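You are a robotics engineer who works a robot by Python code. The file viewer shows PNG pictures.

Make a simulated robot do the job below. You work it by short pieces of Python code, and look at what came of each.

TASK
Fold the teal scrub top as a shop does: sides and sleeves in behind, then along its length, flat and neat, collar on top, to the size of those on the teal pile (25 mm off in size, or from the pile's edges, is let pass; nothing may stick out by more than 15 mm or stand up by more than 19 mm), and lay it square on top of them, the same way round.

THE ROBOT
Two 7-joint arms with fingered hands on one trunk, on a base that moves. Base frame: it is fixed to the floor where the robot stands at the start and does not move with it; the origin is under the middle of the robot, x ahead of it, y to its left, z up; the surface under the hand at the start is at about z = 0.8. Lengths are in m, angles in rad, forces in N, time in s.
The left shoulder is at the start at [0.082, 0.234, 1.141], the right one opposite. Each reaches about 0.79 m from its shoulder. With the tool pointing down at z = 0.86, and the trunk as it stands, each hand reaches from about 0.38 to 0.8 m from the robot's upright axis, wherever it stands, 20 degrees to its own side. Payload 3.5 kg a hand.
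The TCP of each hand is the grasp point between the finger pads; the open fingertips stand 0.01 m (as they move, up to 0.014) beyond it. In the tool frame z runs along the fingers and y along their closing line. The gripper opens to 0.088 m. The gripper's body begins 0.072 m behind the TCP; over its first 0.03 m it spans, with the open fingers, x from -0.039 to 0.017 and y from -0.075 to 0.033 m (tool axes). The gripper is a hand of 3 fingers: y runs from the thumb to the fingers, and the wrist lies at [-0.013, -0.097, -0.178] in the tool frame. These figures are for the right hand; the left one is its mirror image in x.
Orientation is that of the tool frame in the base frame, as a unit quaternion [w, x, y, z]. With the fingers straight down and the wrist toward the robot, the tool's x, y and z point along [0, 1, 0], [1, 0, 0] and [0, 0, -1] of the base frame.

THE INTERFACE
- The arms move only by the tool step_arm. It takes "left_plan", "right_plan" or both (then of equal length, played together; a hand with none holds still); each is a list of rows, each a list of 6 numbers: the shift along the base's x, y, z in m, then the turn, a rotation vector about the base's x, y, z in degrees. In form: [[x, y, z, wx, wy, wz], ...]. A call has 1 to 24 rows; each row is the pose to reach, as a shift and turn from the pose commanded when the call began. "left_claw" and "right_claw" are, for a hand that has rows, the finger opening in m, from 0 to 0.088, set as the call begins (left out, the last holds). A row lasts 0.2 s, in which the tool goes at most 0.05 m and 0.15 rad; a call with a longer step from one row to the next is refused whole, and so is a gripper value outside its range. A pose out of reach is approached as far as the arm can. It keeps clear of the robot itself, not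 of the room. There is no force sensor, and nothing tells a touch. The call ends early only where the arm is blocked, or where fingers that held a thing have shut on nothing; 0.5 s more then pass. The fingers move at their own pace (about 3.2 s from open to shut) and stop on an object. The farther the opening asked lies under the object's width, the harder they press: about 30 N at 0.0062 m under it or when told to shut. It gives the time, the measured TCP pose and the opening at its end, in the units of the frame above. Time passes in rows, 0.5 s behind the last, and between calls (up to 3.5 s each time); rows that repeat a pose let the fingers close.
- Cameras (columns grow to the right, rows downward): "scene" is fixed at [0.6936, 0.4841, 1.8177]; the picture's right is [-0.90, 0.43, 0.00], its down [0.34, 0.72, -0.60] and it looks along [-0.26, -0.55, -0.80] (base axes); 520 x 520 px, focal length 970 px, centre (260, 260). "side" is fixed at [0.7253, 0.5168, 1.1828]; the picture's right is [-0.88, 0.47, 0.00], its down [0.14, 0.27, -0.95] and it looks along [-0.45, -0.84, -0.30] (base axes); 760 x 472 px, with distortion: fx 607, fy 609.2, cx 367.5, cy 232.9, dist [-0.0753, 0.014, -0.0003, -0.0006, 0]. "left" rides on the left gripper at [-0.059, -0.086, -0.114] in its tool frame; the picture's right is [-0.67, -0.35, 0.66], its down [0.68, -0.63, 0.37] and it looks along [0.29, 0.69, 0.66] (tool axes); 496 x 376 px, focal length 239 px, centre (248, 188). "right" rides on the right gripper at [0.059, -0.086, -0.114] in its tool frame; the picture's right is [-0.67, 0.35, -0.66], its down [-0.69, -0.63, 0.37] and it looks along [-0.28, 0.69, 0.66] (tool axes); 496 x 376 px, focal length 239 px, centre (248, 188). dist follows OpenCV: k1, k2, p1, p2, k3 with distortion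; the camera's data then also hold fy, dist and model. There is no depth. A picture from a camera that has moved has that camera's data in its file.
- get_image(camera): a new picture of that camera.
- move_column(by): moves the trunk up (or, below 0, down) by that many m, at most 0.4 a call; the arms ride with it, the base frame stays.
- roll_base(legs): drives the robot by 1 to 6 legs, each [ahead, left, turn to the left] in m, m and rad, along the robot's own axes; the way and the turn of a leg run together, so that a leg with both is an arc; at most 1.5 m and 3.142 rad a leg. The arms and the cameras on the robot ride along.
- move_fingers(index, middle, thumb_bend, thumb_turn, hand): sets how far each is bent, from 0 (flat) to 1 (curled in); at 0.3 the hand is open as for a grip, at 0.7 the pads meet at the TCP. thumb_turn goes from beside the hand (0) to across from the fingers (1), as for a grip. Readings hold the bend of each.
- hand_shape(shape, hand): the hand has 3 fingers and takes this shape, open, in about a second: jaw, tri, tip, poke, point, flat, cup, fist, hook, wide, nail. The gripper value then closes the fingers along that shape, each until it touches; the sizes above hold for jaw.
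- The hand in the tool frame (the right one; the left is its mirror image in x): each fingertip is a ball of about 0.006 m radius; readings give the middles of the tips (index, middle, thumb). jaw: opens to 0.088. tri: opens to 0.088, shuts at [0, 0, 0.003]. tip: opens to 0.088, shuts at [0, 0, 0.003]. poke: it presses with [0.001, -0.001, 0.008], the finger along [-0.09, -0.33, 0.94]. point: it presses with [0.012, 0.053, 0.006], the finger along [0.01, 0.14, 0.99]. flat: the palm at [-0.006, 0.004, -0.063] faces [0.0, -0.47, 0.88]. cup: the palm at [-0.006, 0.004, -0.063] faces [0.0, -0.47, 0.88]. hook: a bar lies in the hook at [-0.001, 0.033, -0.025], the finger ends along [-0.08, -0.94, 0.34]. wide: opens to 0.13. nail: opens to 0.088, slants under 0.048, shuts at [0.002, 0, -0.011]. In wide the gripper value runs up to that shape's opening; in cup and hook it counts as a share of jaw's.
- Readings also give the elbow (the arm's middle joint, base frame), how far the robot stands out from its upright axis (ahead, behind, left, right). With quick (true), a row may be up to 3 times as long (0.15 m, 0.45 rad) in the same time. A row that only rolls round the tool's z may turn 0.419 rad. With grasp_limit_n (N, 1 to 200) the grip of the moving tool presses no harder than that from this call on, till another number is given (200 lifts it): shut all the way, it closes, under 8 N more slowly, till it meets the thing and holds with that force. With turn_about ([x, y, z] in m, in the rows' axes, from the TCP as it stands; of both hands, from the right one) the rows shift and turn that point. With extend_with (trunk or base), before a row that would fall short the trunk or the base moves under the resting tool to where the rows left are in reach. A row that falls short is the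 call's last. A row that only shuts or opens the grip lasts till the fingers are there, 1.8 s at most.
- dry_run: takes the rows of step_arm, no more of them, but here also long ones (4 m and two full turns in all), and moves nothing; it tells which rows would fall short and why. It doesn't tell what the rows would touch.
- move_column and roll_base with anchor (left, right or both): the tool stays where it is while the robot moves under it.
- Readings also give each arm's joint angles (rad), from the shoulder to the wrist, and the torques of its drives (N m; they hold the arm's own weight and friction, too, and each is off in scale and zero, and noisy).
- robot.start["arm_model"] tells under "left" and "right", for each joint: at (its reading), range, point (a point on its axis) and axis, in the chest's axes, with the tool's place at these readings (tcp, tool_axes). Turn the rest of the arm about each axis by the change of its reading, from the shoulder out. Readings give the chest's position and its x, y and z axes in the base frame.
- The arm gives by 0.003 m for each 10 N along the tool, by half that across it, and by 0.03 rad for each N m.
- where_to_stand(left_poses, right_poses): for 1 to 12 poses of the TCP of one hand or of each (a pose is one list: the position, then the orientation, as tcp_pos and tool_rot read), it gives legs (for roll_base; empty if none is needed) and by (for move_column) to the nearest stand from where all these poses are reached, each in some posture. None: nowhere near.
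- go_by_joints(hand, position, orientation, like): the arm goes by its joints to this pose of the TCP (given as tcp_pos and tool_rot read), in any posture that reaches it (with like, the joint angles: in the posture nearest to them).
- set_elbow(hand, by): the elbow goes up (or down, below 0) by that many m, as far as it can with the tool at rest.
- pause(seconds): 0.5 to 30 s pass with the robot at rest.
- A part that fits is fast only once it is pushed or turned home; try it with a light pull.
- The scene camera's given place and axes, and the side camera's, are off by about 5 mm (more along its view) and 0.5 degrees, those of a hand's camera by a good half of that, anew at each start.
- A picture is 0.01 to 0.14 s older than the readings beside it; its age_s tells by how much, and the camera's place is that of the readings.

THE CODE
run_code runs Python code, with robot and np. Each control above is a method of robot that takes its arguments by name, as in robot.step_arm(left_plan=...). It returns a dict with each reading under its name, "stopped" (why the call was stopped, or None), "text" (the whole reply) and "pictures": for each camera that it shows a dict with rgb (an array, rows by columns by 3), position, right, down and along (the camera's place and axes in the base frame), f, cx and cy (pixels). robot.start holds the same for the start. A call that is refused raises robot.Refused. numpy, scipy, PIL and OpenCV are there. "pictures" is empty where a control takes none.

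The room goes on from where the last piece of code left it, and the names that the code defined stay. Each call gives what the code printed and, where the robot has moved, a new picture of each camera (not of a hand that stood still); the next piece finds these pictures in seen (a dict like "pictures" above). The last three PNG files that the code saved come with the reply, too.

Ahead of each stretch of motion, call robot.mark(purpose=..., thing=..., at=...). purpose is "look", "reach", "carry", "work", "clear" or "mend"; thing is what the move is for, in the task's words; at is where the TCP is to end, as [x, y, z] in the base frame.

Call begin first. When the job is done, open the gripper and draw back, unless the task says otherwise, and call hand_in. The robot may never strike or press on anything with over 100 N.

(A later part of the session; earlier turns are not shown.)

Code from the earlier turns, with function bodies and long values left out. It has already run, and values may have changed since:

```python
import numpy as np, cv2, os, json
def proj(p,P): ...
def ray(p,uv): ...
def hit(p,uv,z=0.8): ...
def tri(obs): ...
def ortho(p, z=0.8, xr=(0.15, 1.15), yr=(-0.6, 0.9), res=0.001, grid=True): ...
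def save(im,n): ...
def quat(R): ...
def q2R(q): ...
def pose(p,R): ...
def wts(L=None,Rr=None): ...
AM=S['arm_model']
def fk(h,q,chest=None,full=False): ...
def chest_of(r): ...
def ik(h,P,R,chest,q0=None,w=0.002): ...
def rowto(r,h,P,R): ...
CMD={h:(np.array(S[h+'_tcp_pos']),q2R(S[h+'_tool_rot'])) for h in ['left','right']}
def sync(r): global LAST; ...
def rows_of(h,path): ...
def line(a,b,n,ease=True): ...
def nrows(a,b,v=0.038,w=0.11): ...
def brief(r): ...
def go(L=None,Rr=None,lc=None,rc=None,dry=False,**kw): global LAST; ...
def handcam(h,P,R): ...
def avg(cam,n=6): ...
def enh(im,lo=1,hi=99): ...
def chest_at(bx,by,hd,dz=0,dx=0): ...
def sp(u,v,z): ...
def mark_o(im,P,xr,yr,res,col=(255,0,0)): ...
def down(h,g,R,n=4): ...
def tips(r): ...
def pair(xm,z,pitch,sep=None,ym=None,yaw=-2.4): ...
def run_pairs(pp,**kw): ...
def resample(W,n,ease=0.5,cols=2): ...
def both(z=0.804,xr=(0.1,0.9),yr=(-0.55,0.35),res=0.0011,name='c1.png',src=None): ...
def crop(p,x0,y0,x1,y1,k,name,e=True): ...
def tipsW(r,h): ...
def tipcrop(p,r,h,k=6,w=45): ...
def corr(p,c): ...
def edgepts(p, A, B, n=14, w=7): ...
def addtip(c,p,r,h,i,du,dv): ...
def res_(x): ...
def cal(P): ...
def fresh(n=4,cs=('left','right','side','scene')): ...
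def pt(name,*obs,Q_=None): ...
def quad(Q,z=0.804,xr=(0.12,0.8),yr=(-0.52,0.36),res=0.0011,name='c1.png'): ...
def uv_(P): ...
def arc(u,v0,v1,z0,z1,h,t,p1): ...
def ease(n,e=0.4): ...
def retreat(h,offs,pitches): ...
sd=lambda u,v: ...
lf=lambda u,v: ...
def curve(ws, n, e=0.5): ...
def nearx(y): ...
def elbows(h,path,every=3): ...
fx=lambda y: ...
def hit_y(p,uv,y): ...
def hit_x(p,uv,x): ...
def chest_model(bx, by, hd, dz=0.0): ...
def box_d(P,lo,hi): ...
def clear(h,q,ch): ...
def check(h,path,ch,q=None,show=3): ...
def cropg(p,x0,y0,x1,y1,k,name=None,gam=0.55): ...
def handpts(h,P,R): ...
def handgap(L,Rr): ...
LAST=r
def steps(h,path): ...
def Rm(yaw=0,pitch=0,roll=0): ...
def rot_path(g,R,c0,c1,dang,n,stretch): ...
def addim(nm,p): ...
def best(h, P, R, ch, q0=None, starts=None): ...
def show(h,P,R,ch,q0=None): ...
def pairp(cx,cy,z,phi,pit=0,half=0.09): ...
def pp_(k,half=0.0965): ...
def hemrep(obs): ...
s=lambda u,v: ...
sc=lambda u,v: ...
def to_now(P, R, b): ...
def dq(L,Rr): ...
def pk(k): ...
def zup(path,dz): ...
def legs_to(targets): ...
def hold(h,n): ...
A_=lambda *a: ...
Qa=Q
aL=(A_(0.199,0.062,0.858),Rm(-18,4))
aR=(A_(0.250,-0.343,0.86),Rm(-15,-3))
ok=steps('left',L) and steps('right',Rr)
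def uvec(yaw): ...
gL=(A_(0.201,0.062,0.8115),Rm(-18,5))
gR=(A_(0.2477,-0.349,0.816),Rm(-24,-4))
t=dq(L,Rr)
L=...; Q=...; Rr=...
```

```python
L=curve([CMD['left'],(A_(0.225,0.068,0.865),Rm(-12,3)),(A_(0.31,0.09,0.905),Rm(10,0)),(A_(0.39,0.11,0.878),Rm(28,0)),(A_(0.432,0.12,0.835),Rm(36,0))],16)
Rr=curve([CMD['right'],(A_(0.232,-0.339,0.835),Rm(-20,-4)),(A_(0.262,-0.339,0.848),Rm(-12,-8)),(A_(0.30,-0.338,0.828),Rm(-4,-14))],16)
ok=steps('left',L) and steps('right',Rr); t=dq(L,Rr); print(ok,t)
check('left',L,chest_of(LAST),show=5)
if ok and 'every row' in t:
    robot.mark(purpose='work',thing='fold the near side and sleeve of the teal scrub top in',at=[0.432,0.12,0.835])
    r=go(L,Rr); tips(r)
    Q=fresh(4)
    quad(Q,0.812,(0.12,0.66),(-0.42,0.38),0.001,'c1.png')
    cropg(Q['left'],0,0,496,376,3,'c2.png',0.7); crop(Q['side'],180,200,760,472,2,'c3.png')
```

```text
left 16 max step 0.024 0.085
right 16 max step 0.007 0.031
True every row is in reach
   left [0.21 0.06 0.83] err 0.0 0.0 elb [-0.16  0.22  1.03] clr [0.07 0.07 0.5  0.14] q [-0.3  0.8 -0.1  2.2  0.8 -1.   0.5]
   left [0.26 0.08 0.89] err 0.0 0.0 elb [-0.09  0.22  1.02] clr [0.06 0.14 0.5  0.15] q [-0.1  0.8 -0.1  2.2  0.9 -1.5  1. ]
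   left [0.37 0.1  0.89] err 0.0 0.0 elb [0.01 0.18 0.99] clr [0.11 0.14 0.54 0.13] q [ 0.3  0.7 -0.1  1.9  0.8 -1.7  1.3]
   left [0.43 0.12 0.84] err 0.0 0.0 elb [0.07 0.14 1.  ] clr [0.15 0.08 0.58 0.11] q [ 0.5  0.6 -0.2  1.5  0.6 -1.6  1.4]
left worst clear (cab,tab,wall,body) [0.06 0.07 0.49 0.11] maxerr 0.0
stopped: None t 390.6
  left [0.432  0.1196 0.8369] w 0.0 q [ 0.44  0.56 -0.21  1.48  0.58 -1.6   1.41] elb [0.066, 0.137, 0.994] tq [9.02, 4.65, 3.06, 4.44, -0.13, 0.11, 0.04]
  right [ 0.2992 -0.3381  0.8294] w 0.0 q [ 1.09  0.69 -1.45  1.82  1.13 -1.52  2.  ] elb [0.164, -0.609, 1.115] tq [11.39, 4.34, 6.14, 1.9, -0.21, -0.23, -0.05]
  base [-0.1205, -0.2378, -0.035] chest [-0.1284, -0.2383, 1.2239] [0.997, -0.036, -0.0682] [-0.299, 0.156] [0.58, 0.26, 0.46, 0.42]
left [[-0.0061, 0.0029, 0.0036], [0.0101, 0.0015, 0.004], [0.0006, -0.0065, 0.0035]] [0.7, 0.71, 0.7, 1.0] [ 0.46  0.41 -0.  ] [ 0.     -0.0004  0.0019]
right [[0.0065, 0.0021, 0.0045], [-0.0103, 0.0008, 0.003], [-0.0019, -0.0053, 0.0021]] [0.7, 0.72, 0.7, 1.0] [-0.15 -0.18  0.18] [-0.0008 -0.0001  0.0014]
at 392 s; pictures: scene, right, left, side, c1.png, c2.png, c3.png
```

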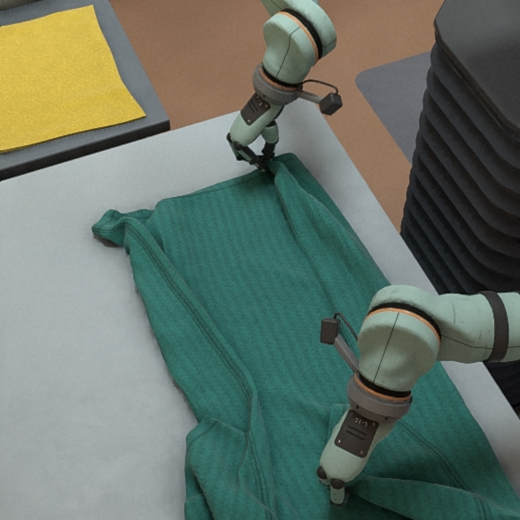

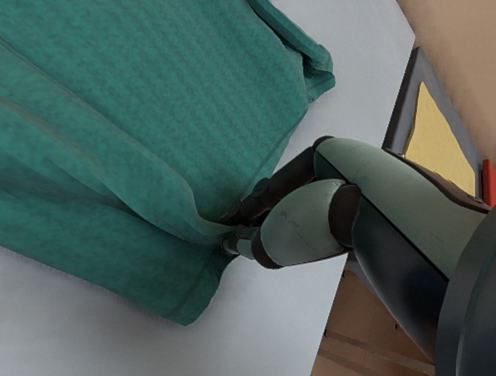

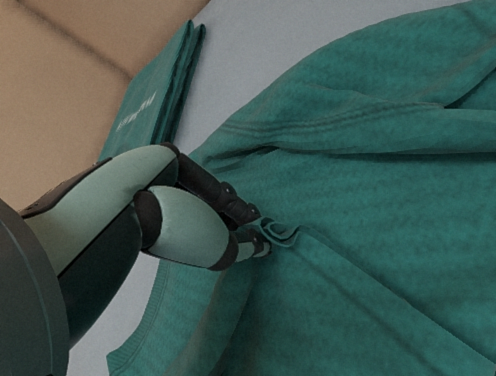

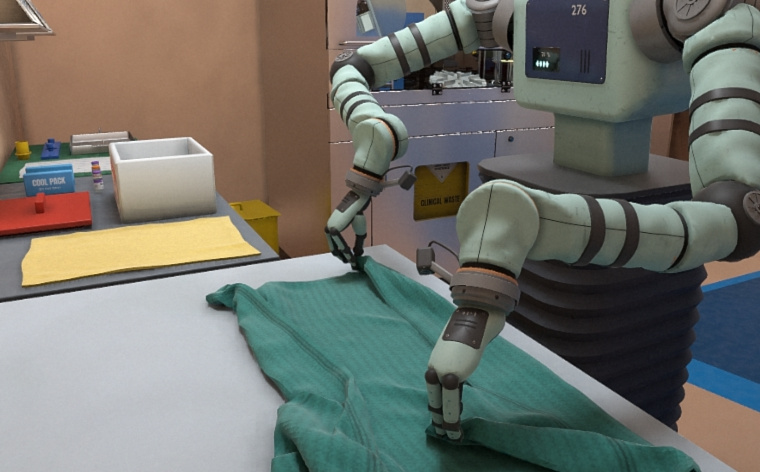

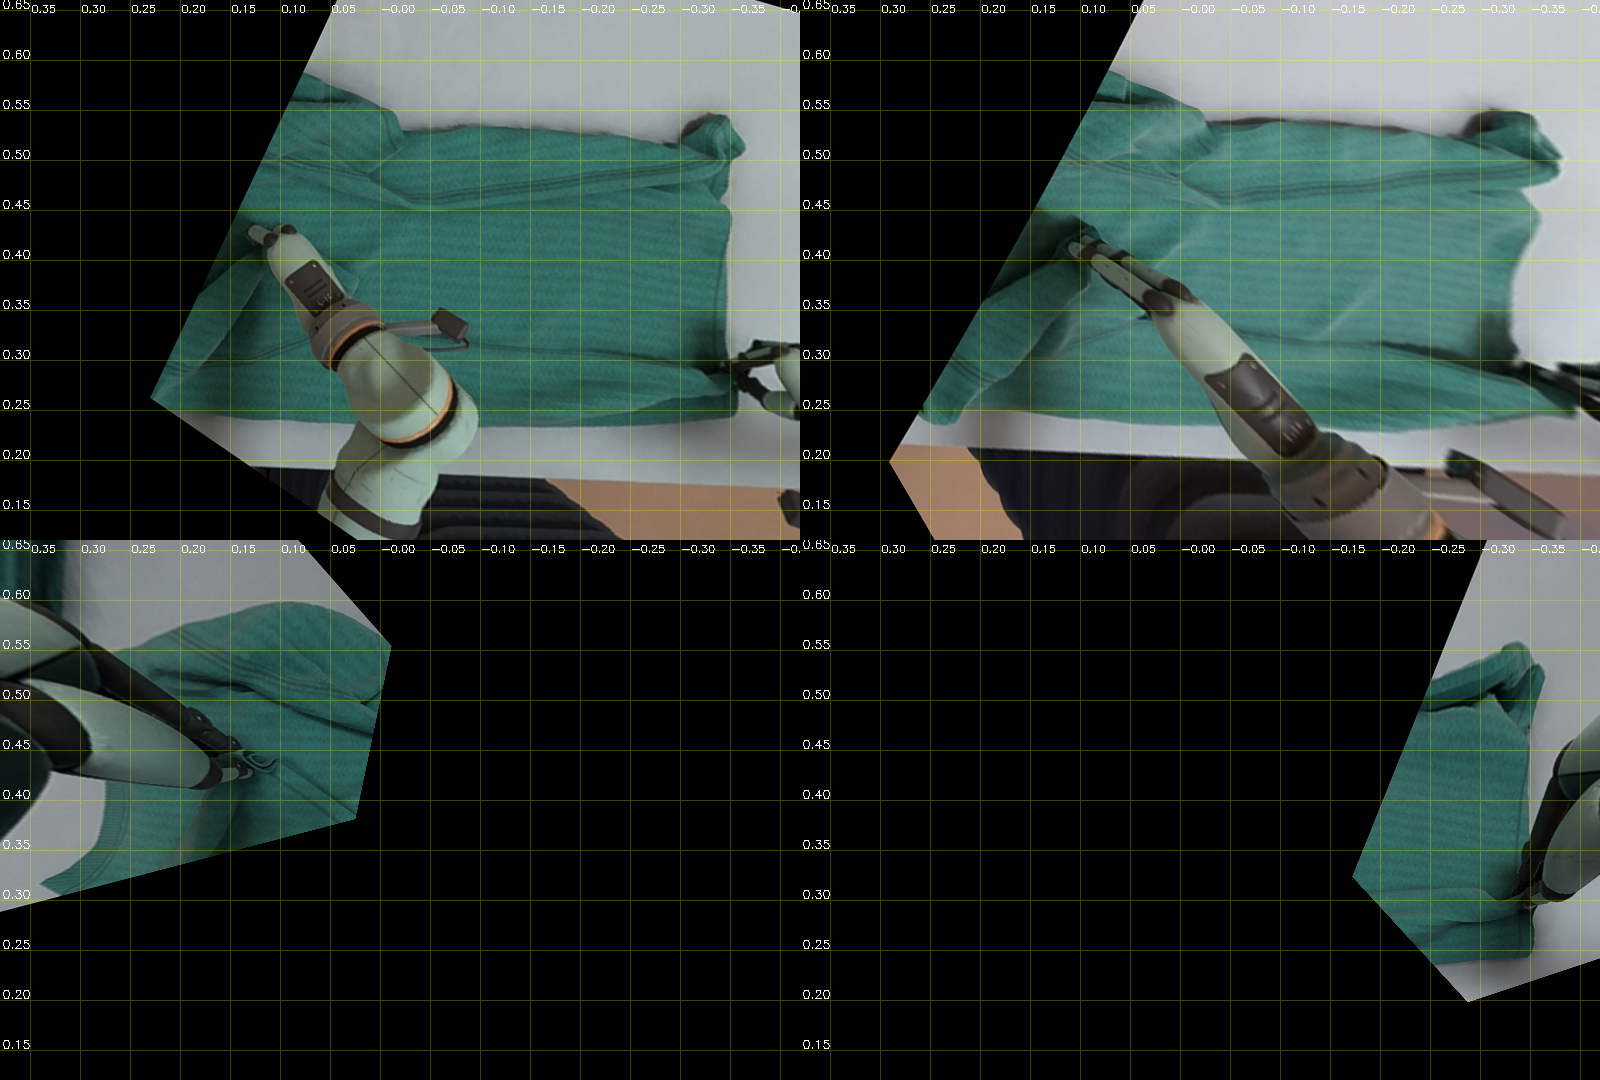

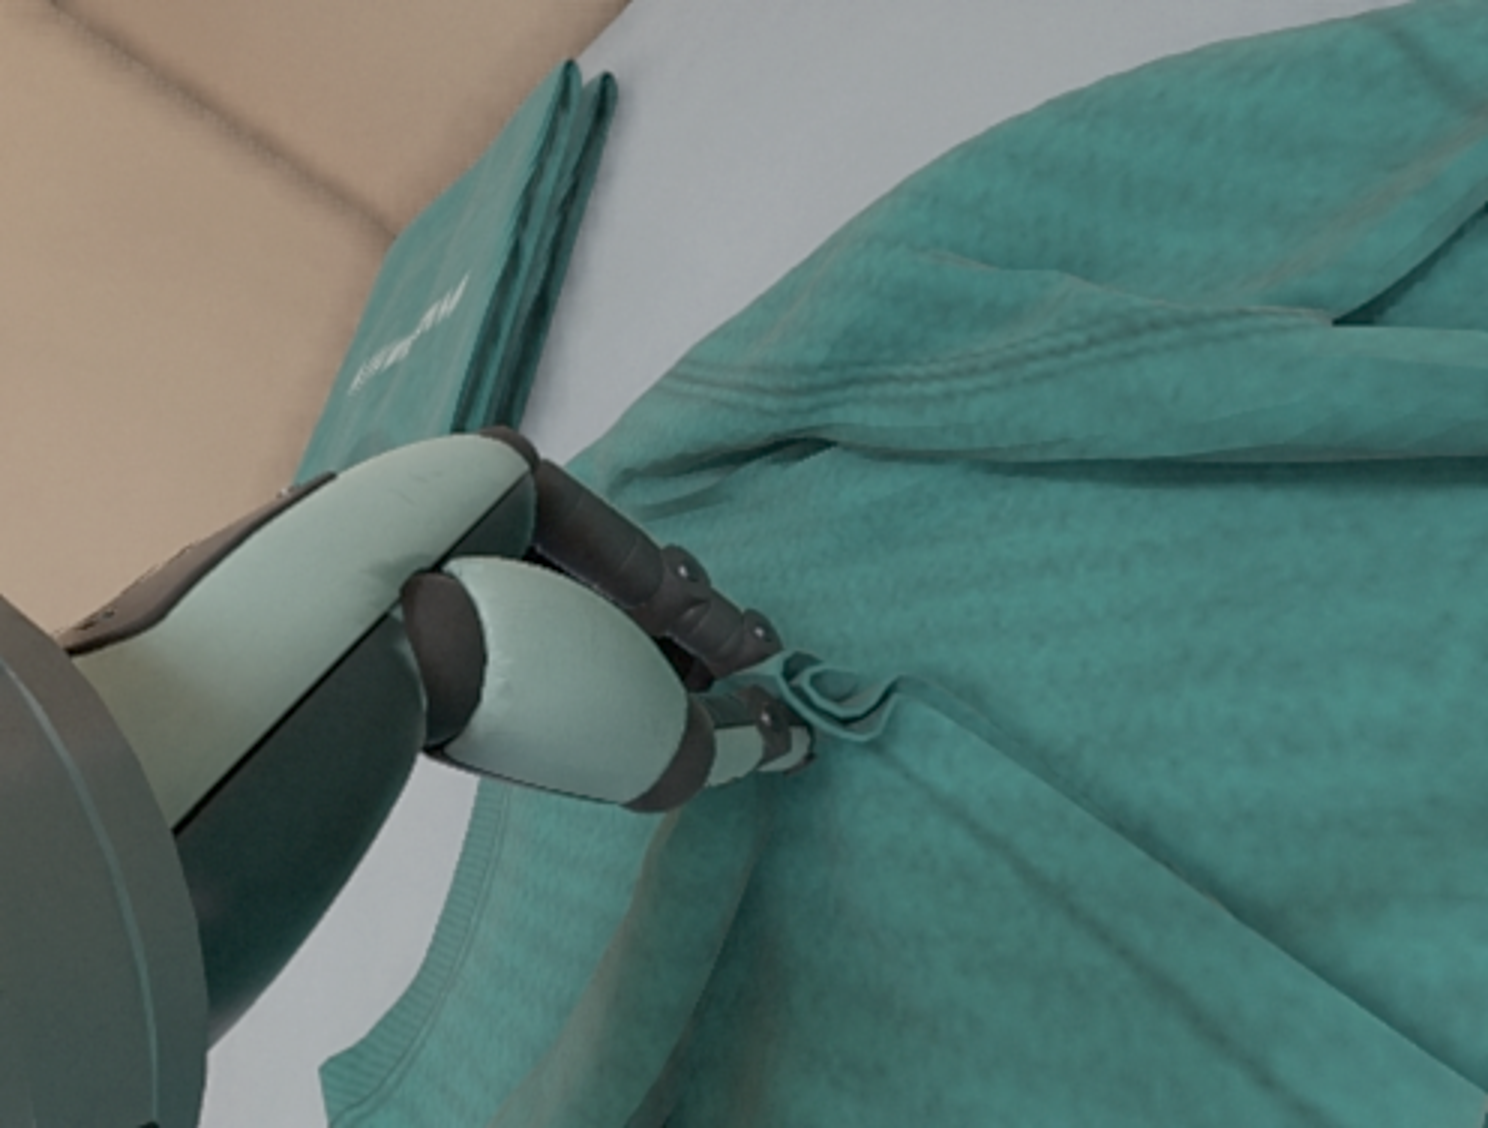

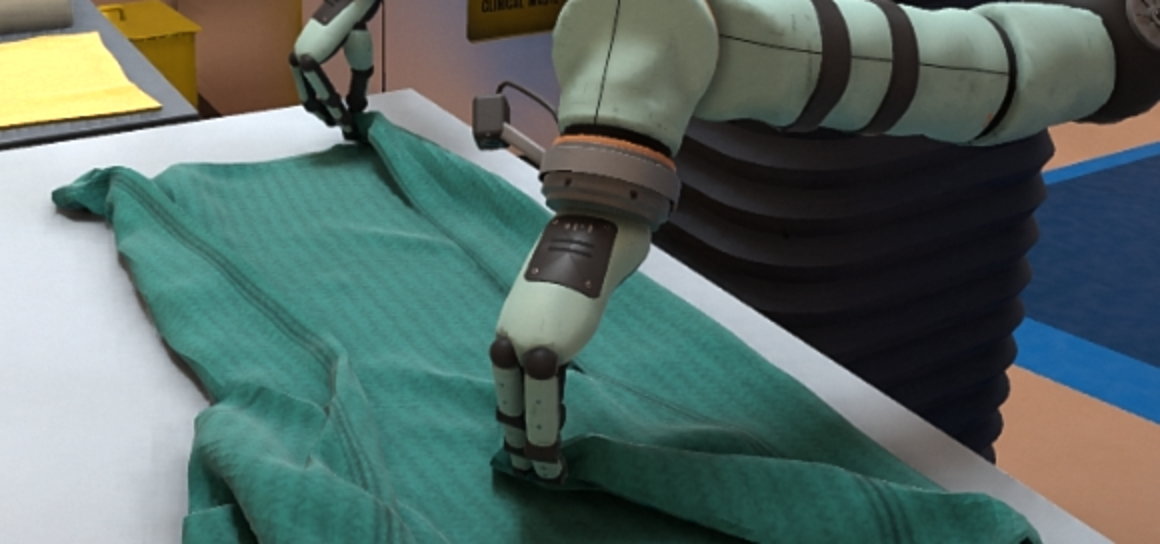

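```python
pL=(A_(0.452,0.115,0.829),Rm(38,4)); pR=(A_(0.302,-0.340,0.823),Rm(-2,-10))
L=line(CMD['left'],pL,4); Rr=line(CMD['right'],pR,4)
print(dq(L,Rr)); r=go(L,Rr)
robot.mark(purpose='clear',thing='near side of the teal scrub top',at=[0.50,0.15,0.90])
uL_=uvec(45)
L=line(pL,(pL[0]+0.010*uL_,Rm(38,8)),4,False)+curve([(pL[0]+0.010*uL_,Rm(38,8)),(pL[0]+0.04*uL_+A_(0,0,0.001),Rm(38,14)),(pL[0]+0.06*uL_+A_(0,0,0.006),Rm(38,15)),(A_(0.50,0.15,0.90),Rm(25,12))],11)
Rr=line(pR,(pR[0]+A_(0.010,0,0),Rm(-2,-4)),4,False)+curve([(pR[0]+A_(0.010,0,0),Rm(-2,-4)),(pR[0]+A_(0.04,0,0.001),Rm(-2,6)),(pR[0]+A_(0.068,0,0.003),Rm(-2,8)),(A_(0.43,-0.34,0.89),Rm(0,8))],11)
ok=steps('left',L) and steps('right',Rr); t=dq(L,Rr); print(ok,t)
if ok and 'every row' in t:
    r=go(L,Rr,lc=0.032,rc=0.032)
    Q=fresh(4)
    quad(Q,0.812,(0.12,0.66),(-0.42,0.38),0.001,'c1.png')
    cropg(Q['left'],0,0,496,376,3,'c2.png',0.7); cropg(Q['right'],0,0,496,376,3,'c3.png',0.7)
```

```text
every row is in reach
stopped: None t 393.3
  left [0.4519 0.1139 0.8306] w 0.0 q [ 0.48  0.53 -0.25  1.4   0.45 -1.53  1.46] elb [0.078, 0.126, 0.995] tq [9.65, 4.21, 3.06, 4.58, -0.13, 0.06, 0.03]
  right [ 0.3007 -0.3399  0.8245] w 0.0 q [ 1.07  0.69 -1.46  1.84  1.03 -1.5   2.  ] elb [0.16, -0.612, 1.11] tq [10.52, 4.03, 6.02, 1.91, -0.25, -0.16, -0.07]
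  base [-0.1205, -0.2378, -0.035] chest [-0.1286, -0.2385, 1.2239] [0.997, -0.036, -0.068] [-0.299, 0.156] [0.59, 0.26, 0.44, 0.42]
left 15 max step 0.014 0.046
right 15 max step 0.02 0.052
True every row is in reach
stopped: None t 396.9
  left [0.4997 0.1496 0.9019] w 0.0334 q [ 0.56  0.73 -0.3   1.41  0.56 -1.29  1.22] elb [0.093, 0.171, 1.038] tq [10.79, 5.57, 4.24, 3.16, -0.08, 0.15, 0.04]
  right [ 0.4289 -0.3402  0.8911] w 0.0319 q [ 1.21  0.68 -1.43  1.64  0.82 -1.32  1.89] elb [0.183, -0.597, 1.145] tq [13.03, 4.6, 6.65, 1.42, -0.39, -0.18, -0.01]
  base [-0.1205, -0.2378, -0.035] chest [-0.128, -0.2381, 1.2227] [0.9969, -0.036, -0.0693] [-0.299, 0.156] [0.65, 0.26, 0.49, 0.41]
at 397 s; pictures: scene, right, left, side, c1.png, c2.png, c3.png
```

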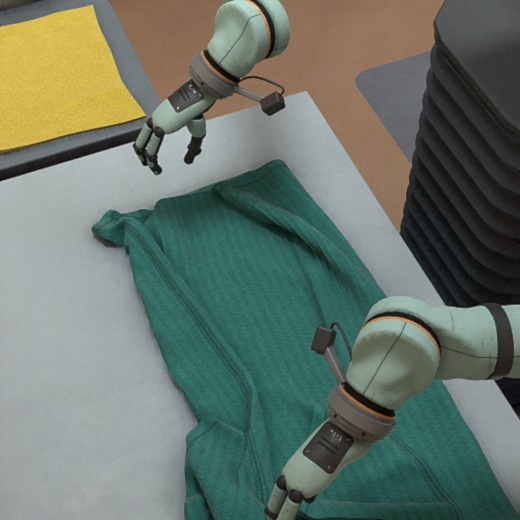

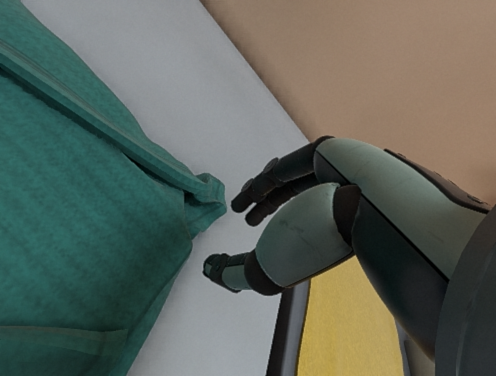

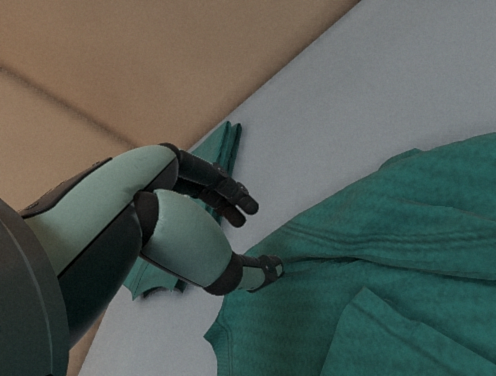

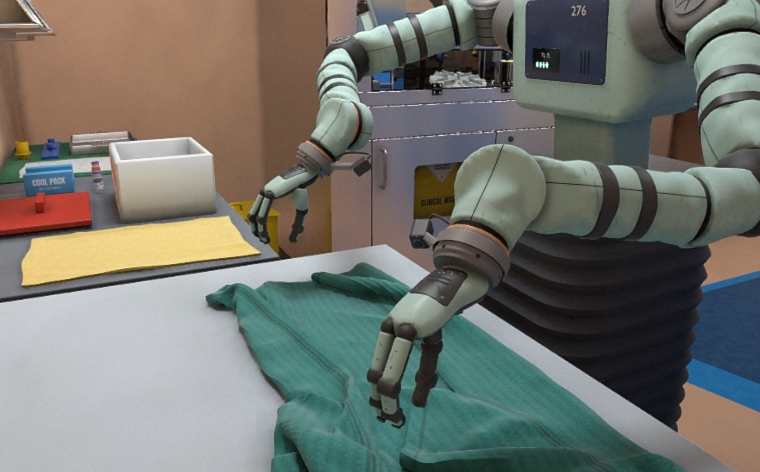

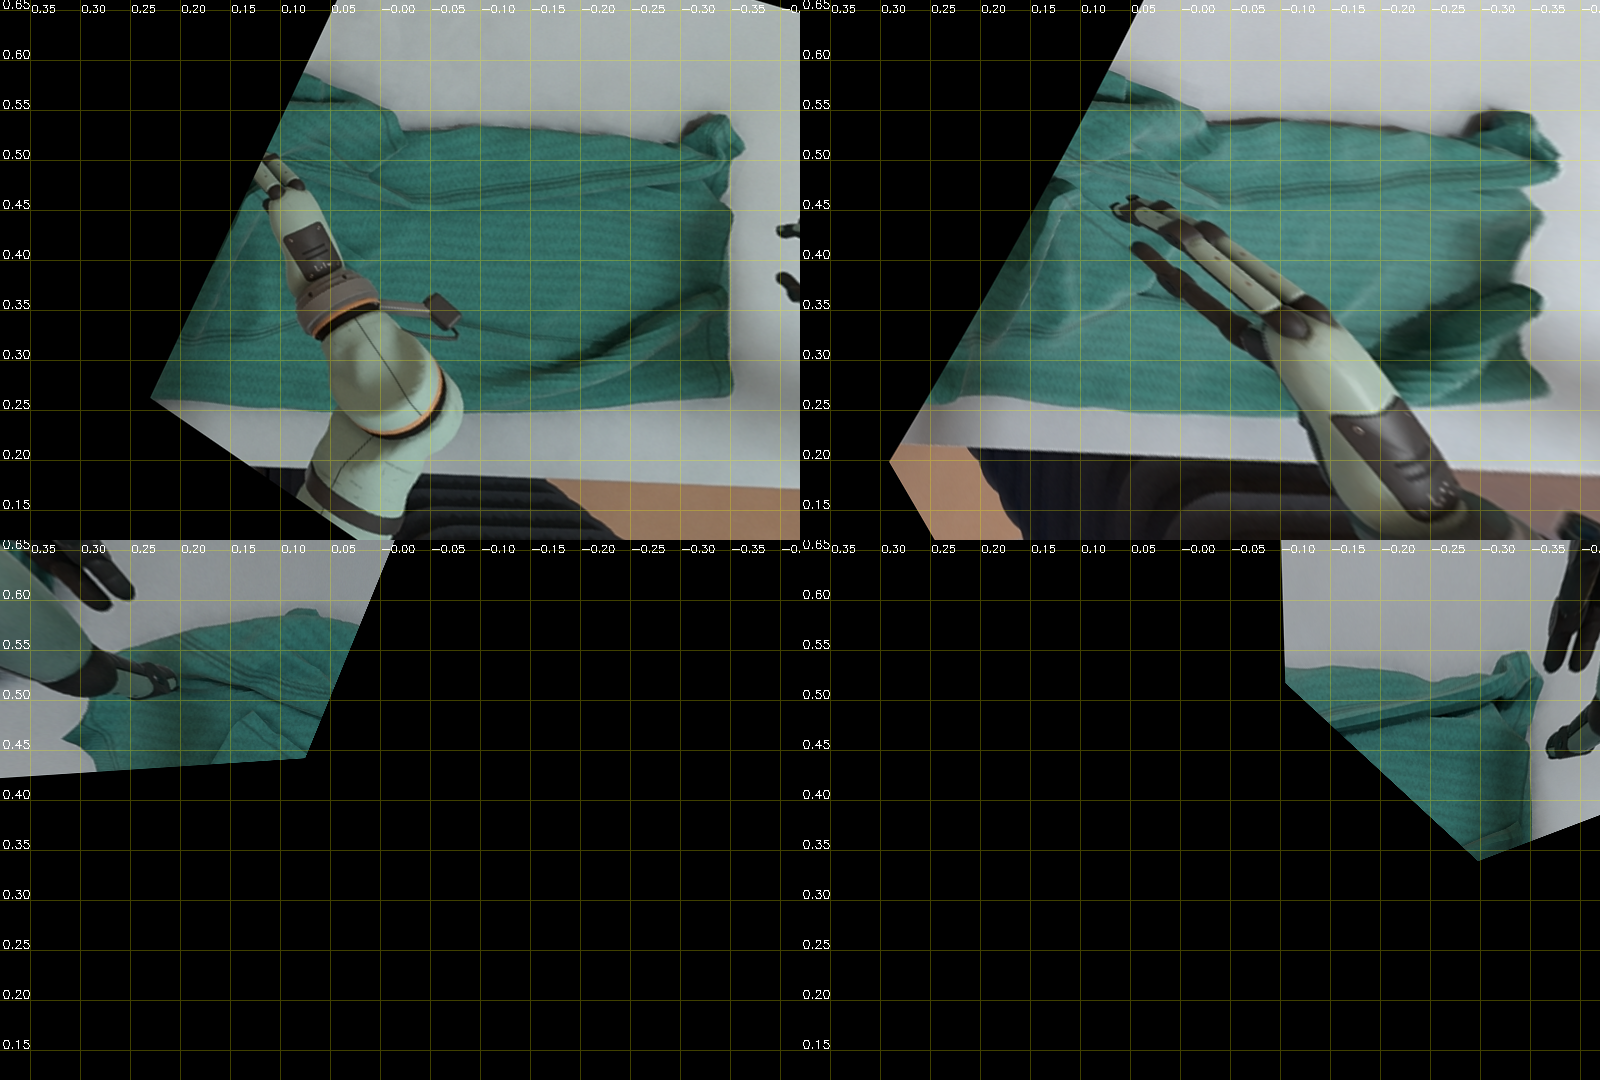

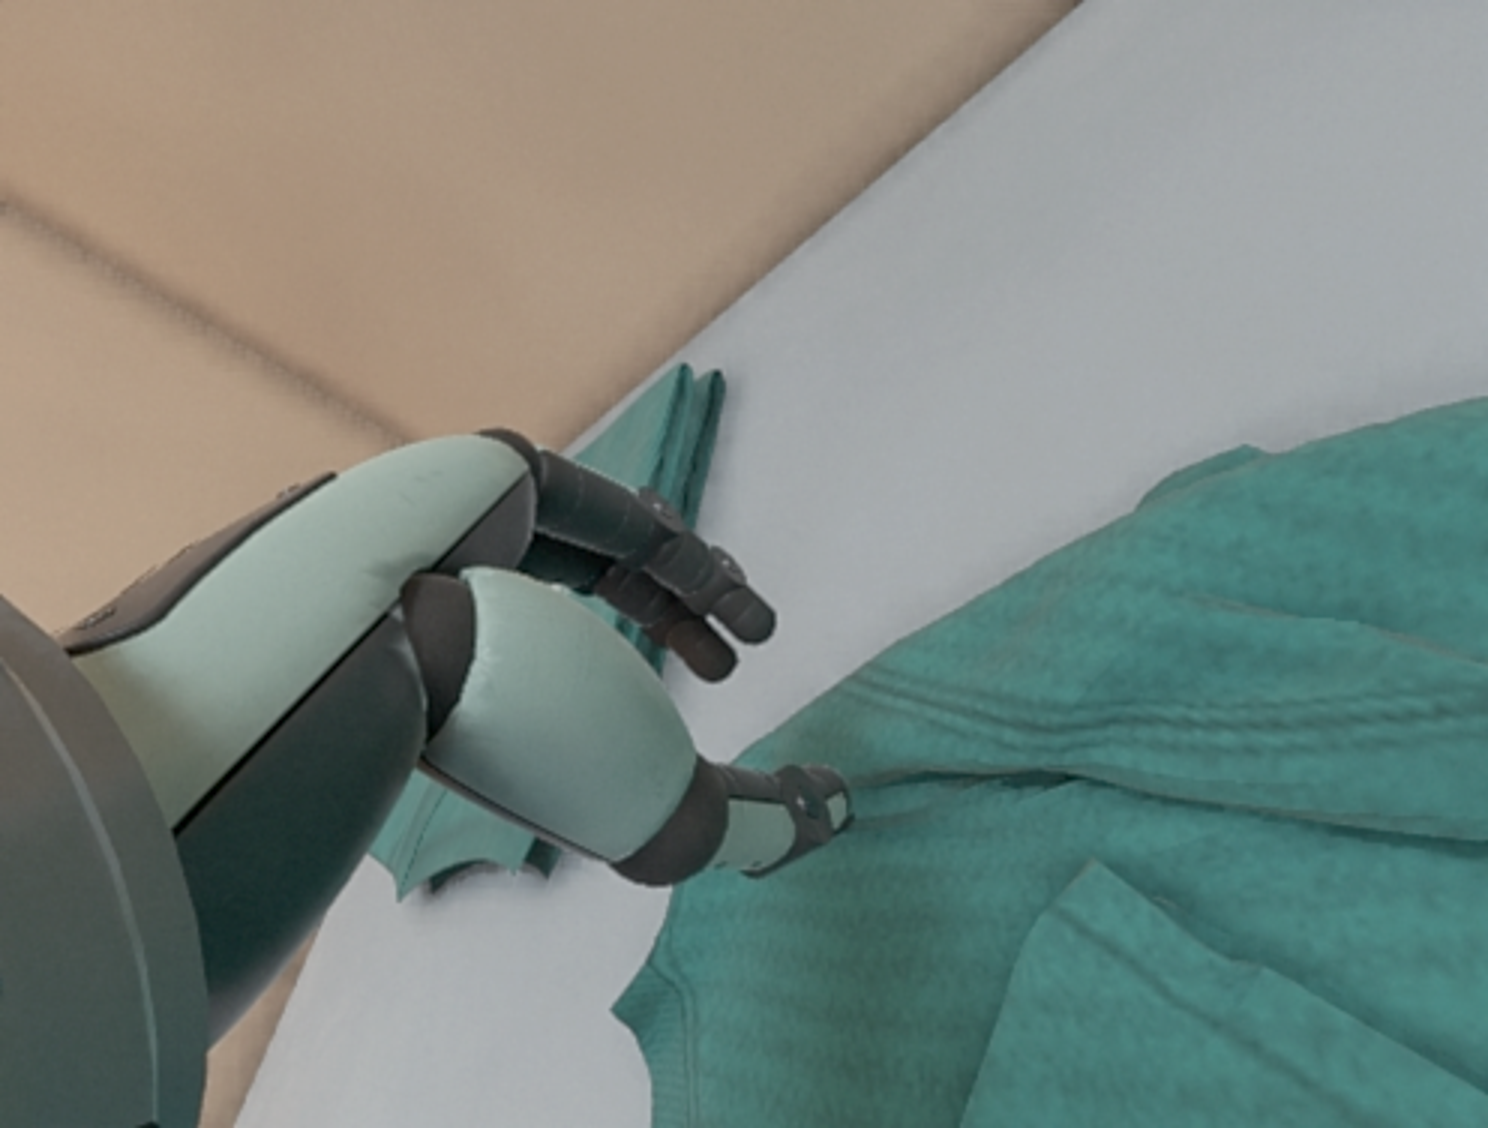

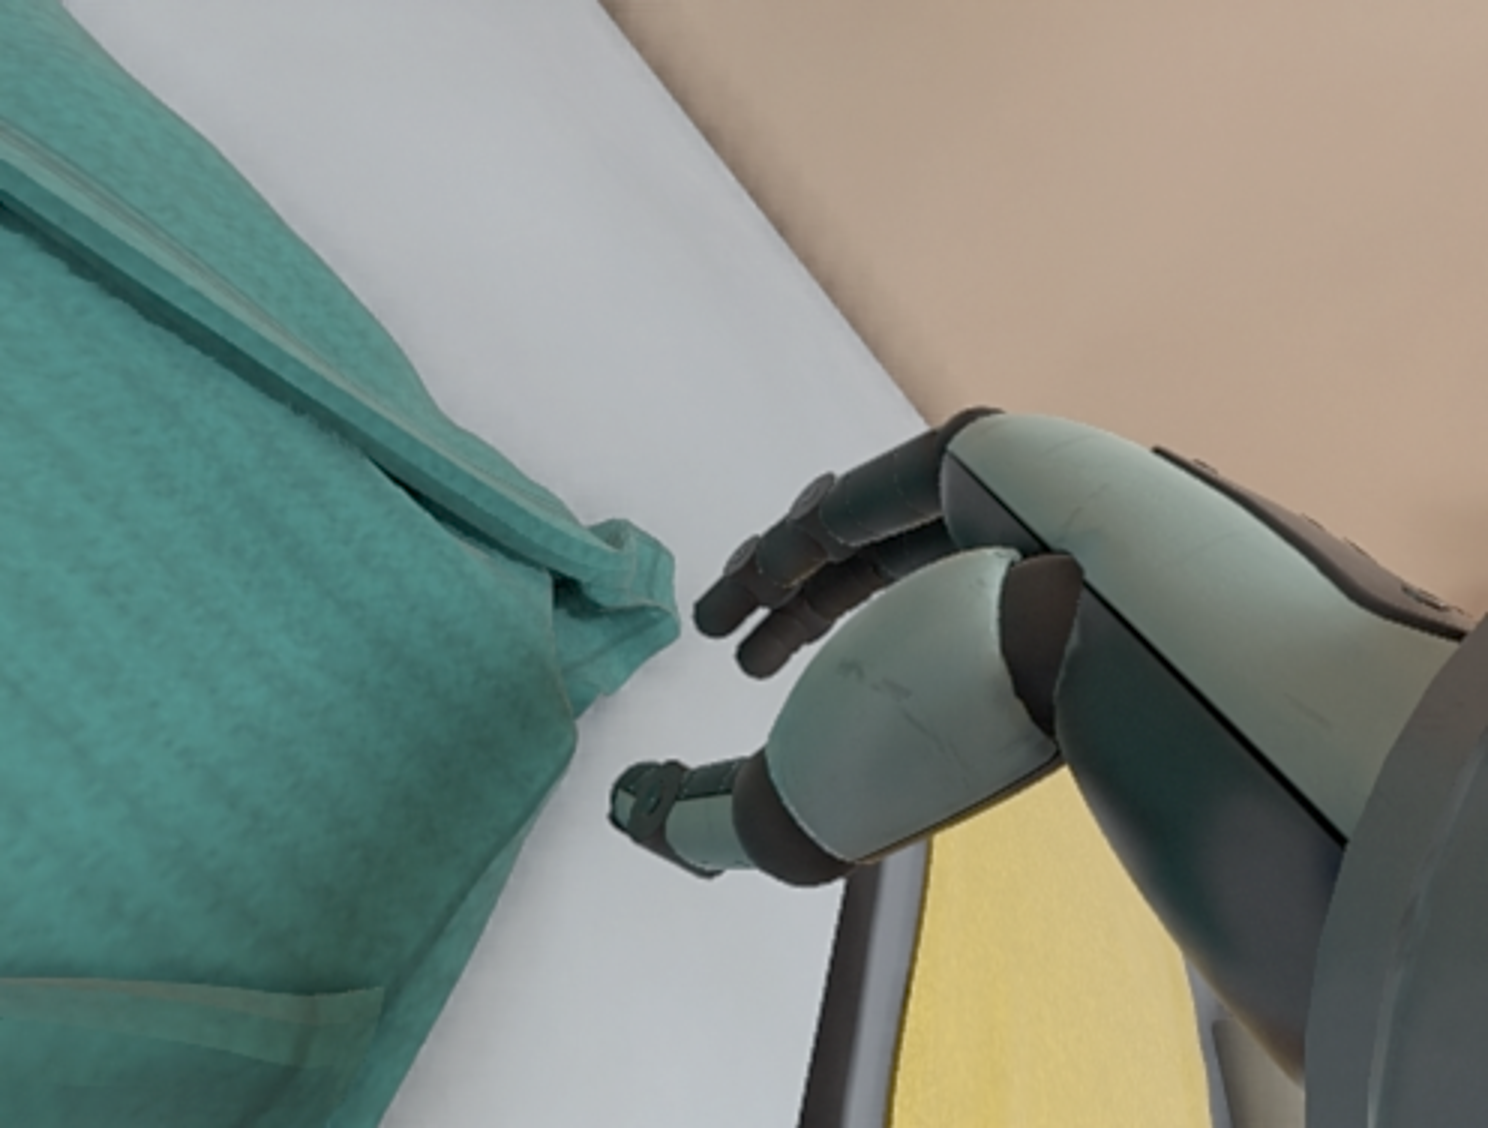

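```python
a=cropg(Q['scene'],160,390,290,520,6,None,0.7)
b=cropg(Q['side'],245,342,375,472,6,None,0.7)
save(np.hstack([a,b]),'c1.png')
cropg(Q['right'],130,140,260,270,8,'c2.png',0.7)
cropg(Qa['left'],230,200,360,376,7,'c3.png',0.7)
```

```text
at 397 s; pictures: c1.png, c2.png, c3.png
```

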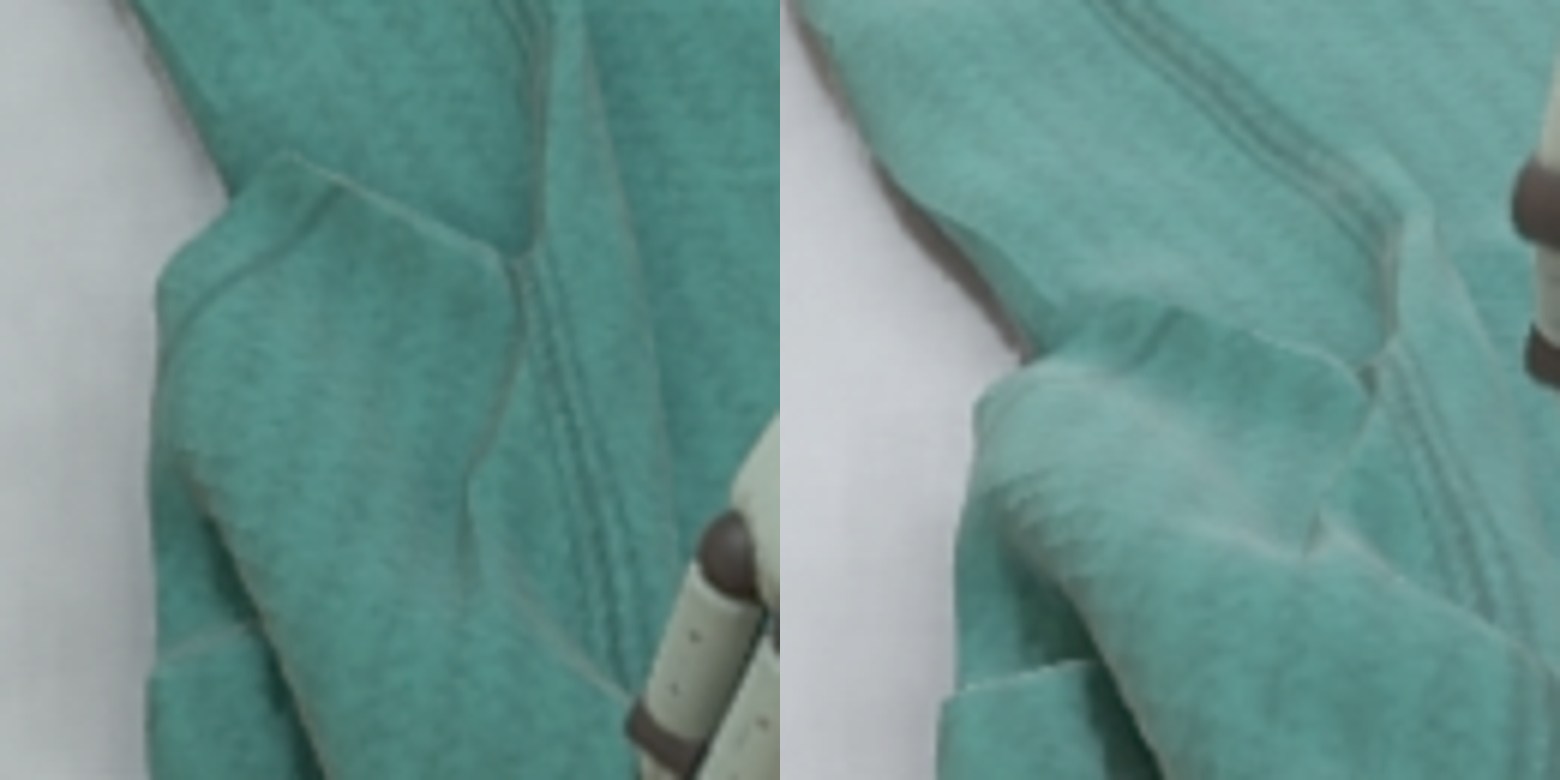

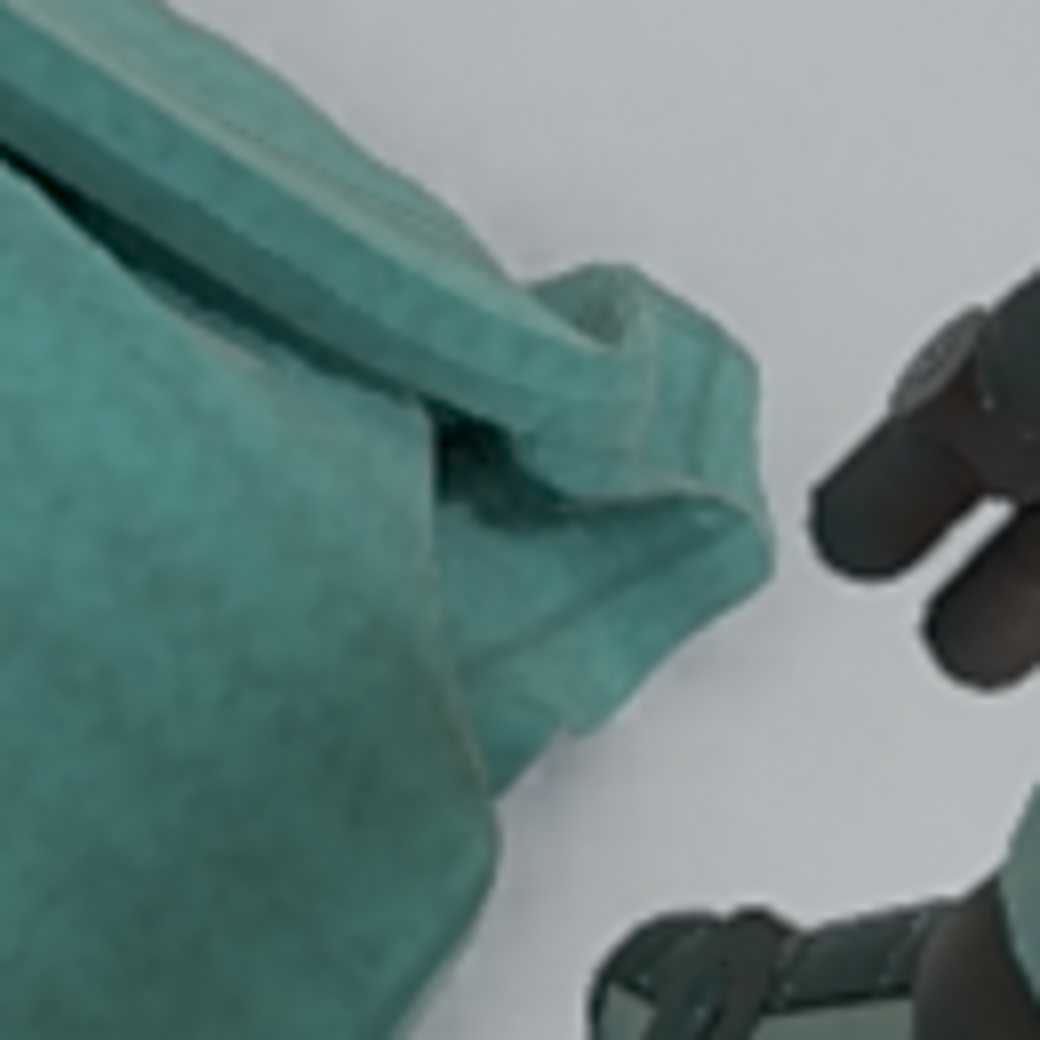

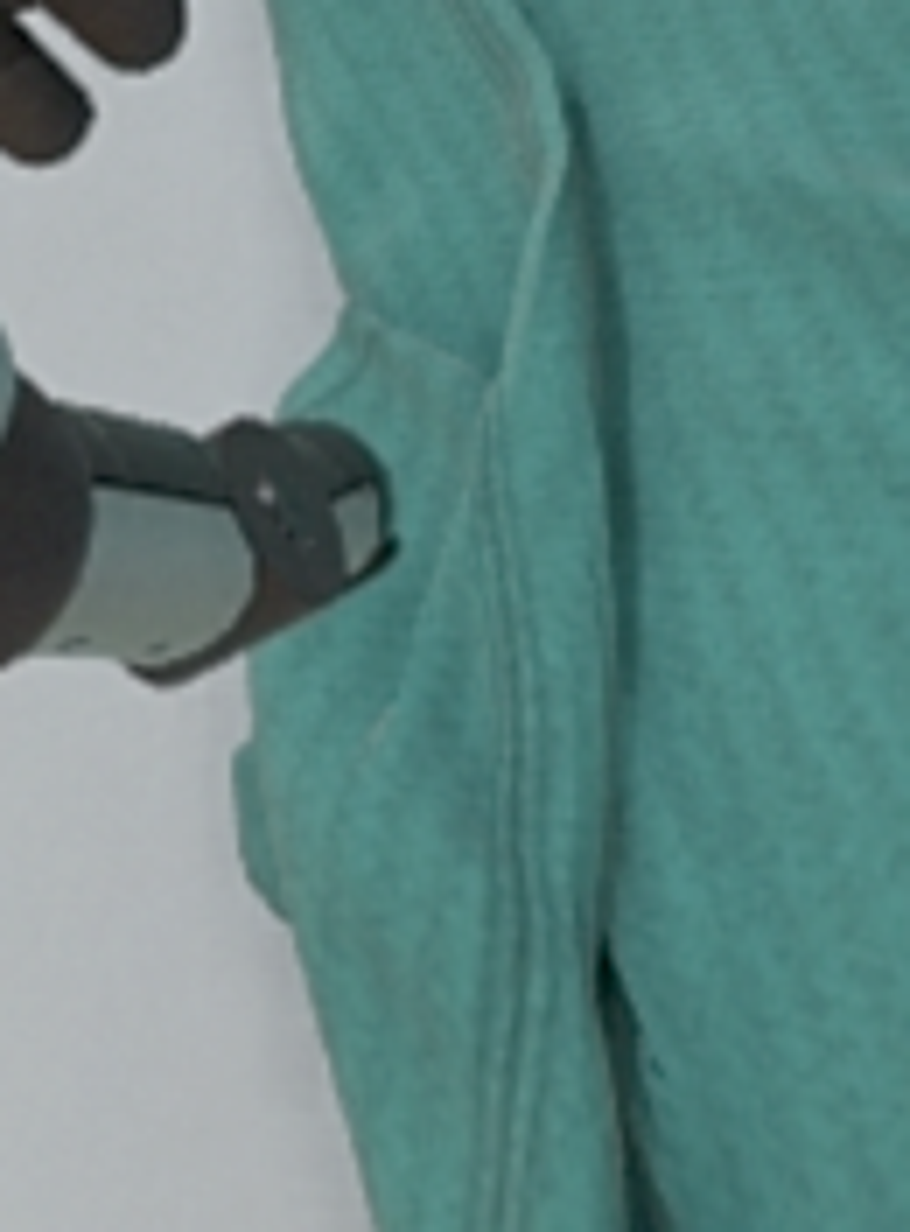

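```python
pt('tip',('scene',(160+150/6-.5,390+675/6-.5)),('side',(245+(947-780)/6-.5,342+697/6-.5)))
pt('tip inner',('scene',(160+250/6-.5,390+622/6-.5)),('side',(245+(1090-780)/6-.5,342+660/6-.5)))
pt('cuff low',('scene',(160+290/6-.5,390+152/6-.5)),('side',(245+(1125-780)/6-.5,342+292/6-.5)))
pt('cuff bend',('scene',(160+162/6-.5,390+280/6-.5)),('side',(245+(978-780)/6-.5,342+400/6-.5)))
pt('underarm',('scene',(160+520/6-.5,390+260/6-.5)),('side',(245+(1368-780)/6-.5,342+372/6-.5)))
for a,b in [((1247/3,445/3),(230+235/7,200+748/7)),((1140/3,505/3),(230+262/7,200+895/7))]:
    X,e=tri([(Q['left'],(a[0]-.5,a[1]-.5)),(Qa['left'],(b[0]-.5,b[1]-.5))]); print(np.round(X,4),np.round(e,4), np.round(hit(Q['left'],a,0.81),3), np.round(hit(Qa['left'],b,0.81),3))
print('far collar tip',np.round(hit(Q['left'],(612/3,1008/3),0.806),3),'sh',np.round(hit(Q['left'],(650/3,962/3),0.806),3),np.round(hit(Q['left'],(670/3,890/3),0.806),3),np.round(hit(Q['left'],(740/3,755/3),0.812),3))
for b,dz in [((-0.085,-0.05),-0.05),((-0.085,-0.05),0.0),((-0.07,-0.05),-0.03)]:
    ch=chest_model(b[0],b[1],-0.035,dz); print('==',b,dz)
    off=A_(b[0]+0.1205,b[1]+0.2378,dz-0.09)
    st=(CMD['left'][0]+off+A_(0,0,0.05),CMD['left'][1])
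    pl=curve([st,(A_(0.58,0.075,0.87),Rm(-85,5)),(A_(0.58,0.075,0.812),Rm(-85,5)),(A_(0.49,0.09,0.92),Rm(-100,5)),(A_(0.335,0.14,0.83),Rm(-115,0))],30)
    q=check('left',pl,ch,show=4)
```

```text
tip [0.5824 0.0605 0.8162] [0.0018 0.0018]
tip inner [0.56   0.0583 0.8135] [0.0001 0.0001]
cuff low [ 0.5191 -0.0214  0.824 ] [0.0017 0.0017]
cuff bend [ 0.551  -0.0101  0.8181] [0.0022 0.0022]
underarm [0.4882 0.0151 0.8191] [0.0018 0.0018]
[0.5767 0.0631 0.83  ] [0.0016 0.0016] [0.592 0.064 0.81 ] [0.594 0.054 0.81 ]
[0.5775 0.0909 0.8261] [0.0026 0.0026] [0.587 0.094 0.81 ] [0.593 0.085 0.81 ]
far collar tip [0.463 0.325 0.806] sh [0.478 0.305 0.806] [0.503 0.3   0.806] [0.548 0.259 0.812]
== (-0.085, -0.05) -0.05
   left [0.54 0.32 0.82] err 0.0 0.0 elb [0.15 0.39 0.89] clr [0.04 0.01 0.33 0.14] q [ 0.6  0.8 -0.2  1.7  0.8 -1.5  1.3]
   left [0.55 0.25 0.84] err 0.0 0.0 elb [0.18 0.37 0.91] clr [0.05 0.02 0.35 0.13] q [ 0.7  0.8 -0.2  1.7  0.9 -1.5  1. ]
   left [0.56 0.16 0.86] err 0.0 0.0 elb [0.22 0.35 0.92] clr [0.07 0.04 0.37 0.13] q [ 0.9  0.8 -0.3  1.6  1.2 -1.4  0.6]
   left [0.58 0.1  0.87] err 0.0 0.0 elb [0.26 0.31 0.94] clr [0.09 0.06 0.41 0.11] q [ 1.1  0.7 -0.4  1.3  1.6 -1.5  0. ]
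   left [0.58 0.08 0.87] err 0.0 0.0 elb [0.3  0.25 0.99] clr [0.11 0.1  0.47 0.1 ] q [ 1.3  0.5 -0.3  0.8  2.  -1.8 -0.5]
   left [0.54 0.08 0.88] err 0.0 0.0 elb [0.29 0.27 0.98] clr [0.11 0.09 0.45 0.1 ] q [ 1.2  0.6 -0.4  1.   2.1 -2.  -0.5]
   left [0.44 0.1  0.91] err 0.0 0.0 elb [0.25 0.34 0.97] clr [0.09 0.09 0.38 0.13] q [ 1.1  0.8 -0.4  1.5  2.5 -2.1 -0.3]
   left [0.35 0.13 0.85] err 0.0 0.0 elb [0.19 0.39 0.93] clr [0.05 0.04 0.33 0.14] q [ 0.8  0.9 -0.3  1.9  2.4 -2.1 -0.4]
   left [0.34 0.14 0.83] err 0.0 0.0 elb [0.17 0.39 0.92] clr [0.04 0.03 0.33 0.14] q [ 0.7  0.9 -0.3  1.9  2.4 -2.1 -0.4]
left worst clear (cab,tab,wall,body) [0.04 0.01 0.33 0.09] maxerr 0.0
== (-0.085, -0.05) 0.0
   left [0.54 0.32 0.86] err 0.0 0.0 elb [0.15 0.38 0.95] clr [0.03 0.06 0.34 0.13] q [ 0.6  0.8 -0.2  1.6  0.7 -1.5  1.2]
   left [0.55 0.25 0.86] err 0.0 0.0 elb [0.17 0.37 0.95] clr [0.05 0.07 0.35 0.13] q [ 0.7  0.8 -0.3  1.6  0.9 -1.4  1. ]
   left [0.56 0.16 0.87] err 0.0 0.0 elb [0.2  0.34 0.97] clr [0.07 0.08 0.38 0.12] q [ 0.8  0.7 -0.4  1.5  1.1 -1.2  0.5]
   left [0.58 0.1  0.87] err 0.0 0.0 elb [0.24 0.3  0.99] clr [0.1  0.1  0.42 0.11] q [ 1.   0.6 -0.4  1.2  1.6 -1.3 -0.1]
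   left [0.58 0.08 0.87] err 0.0 0.0 elb [0.29 0.22 1.04] clr [0.14 0.11 0.5  0.09] q [ 1.3  0.4 -0.4  0.6  1.9 -1.7 -0.8]
   left [0.54 0.08 0.88] err 0.0 0.0 elb [0.28 0.25 1.03] clr [0.13 0.12 0.47 0.1 ] q [ 1.2  0.5 -0.4  0.8  2.1 -1.9 -0.7]
   left [0.44 0.1  0.91] err 0.0 0.0 elb [0.23 0.33 1.01] clr [0.09 0.12 0.39 0.12] q [ 1.   0.8 -0.5  1.4  2.3 -2.  -0.5]
   left [0.35 0.13 0.85] err 0.0 0.0 elb [0.17 0.38 0.97] clr [0.05 0.08 0.34 0.14] q [ 0.7  0.9 -0.4  1.8  2.3 -2.  -0.5]
   left [0.34 0.14 0.83] err 0.0 0.0 elb [0.15 0.38 0.96] clr [0.04 0.07 0.34 0.14] q [ 0.6  0.9 -0.4  1.8  2.3 -2.  -0.6]
left worst clear (cab,tab,wall,body) [0.03 0.06 0.34 0.08] maxerr 0.0085
== (-0.07, -0.05) -0.03
   left [0.55 0.32 0.83] err 0.0 0.0 elb [0.17 0.38 0.91] clr [0.05 0.03 0.34 0.14] q [ 0.6  0.8 -0.2  1.7  0.8 -1.5  1.3]
   left [0.56 0.25 0.85] err 0.0 0.0 elb [0.19 0.37 0.92] clr [0.06 0.04 0.35 0.13] q [ 0.7  0.8 -0.3  1.7  0.9 -1.5  1. ]
   left [0.57 0.16 0.86] err 0.0 0.0 elb [0.22 0.35 0.94] clr [0.08 0.05 0.37 0.13] q [ 0.8  0.8 -0.4  1.6  1.2 -1.4  0.6]
   left [0.58 0.1  0.87] err 0.0 0.0 elb [0.26 0.31 0.96] clr [0.1  0.07 0.41 0.12] q [ 1.   0.7 -0.4  1.4  1.6 -1.4 -0. ]
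   left [0.58 0.08 0.87] err 0.0 0.0 elb [0.3  0.26 0.99] clr [0.12 0.11 0.46 0.1 ] q [ 1.2  0.5 -0.4  0.9  2.  -1.8 -0.5]
   left [0.54 0.08 0.88] err 0.0 0.0 elb [0.29 0.28 0.99] clr [0.12 0.1  0.44 0.1 ] q [ 1.2  0.6 -0.4  1.1  2.1 -1.9 -0.5]
   left [0.44 0.1  0.91] err 0.0 0.0 elb [0.25 0.35 0.98] clr [0.09 0.1  0.37 0.13] q [ 1.   0.8 -0.4  1.6  2.4 -2.  -0.3]
   left [0.35 0.13 0.85] err 0.0 0.0 elb [0.19 0.39 0.94] clr [0.05 0.06 0.33 0.14] q [ 0.7  0.9 -0.4  1.9  2.4 -2.  -0.4]
   left [0.34 0.14 0.83] err 0.0 0.0 elb [0.17 0.39 0.93] clr [0.05 0.05 0.33 0.14] q [ 0.6  0.9 -0.4  1.9  2.3 -2.  -0.5]
left worst clear (cab,tab,wall,body) [0.05 0.03 0.33 0.09] maxerr 0.0
at 397 s; pictures: none, as the robot has not moved
```

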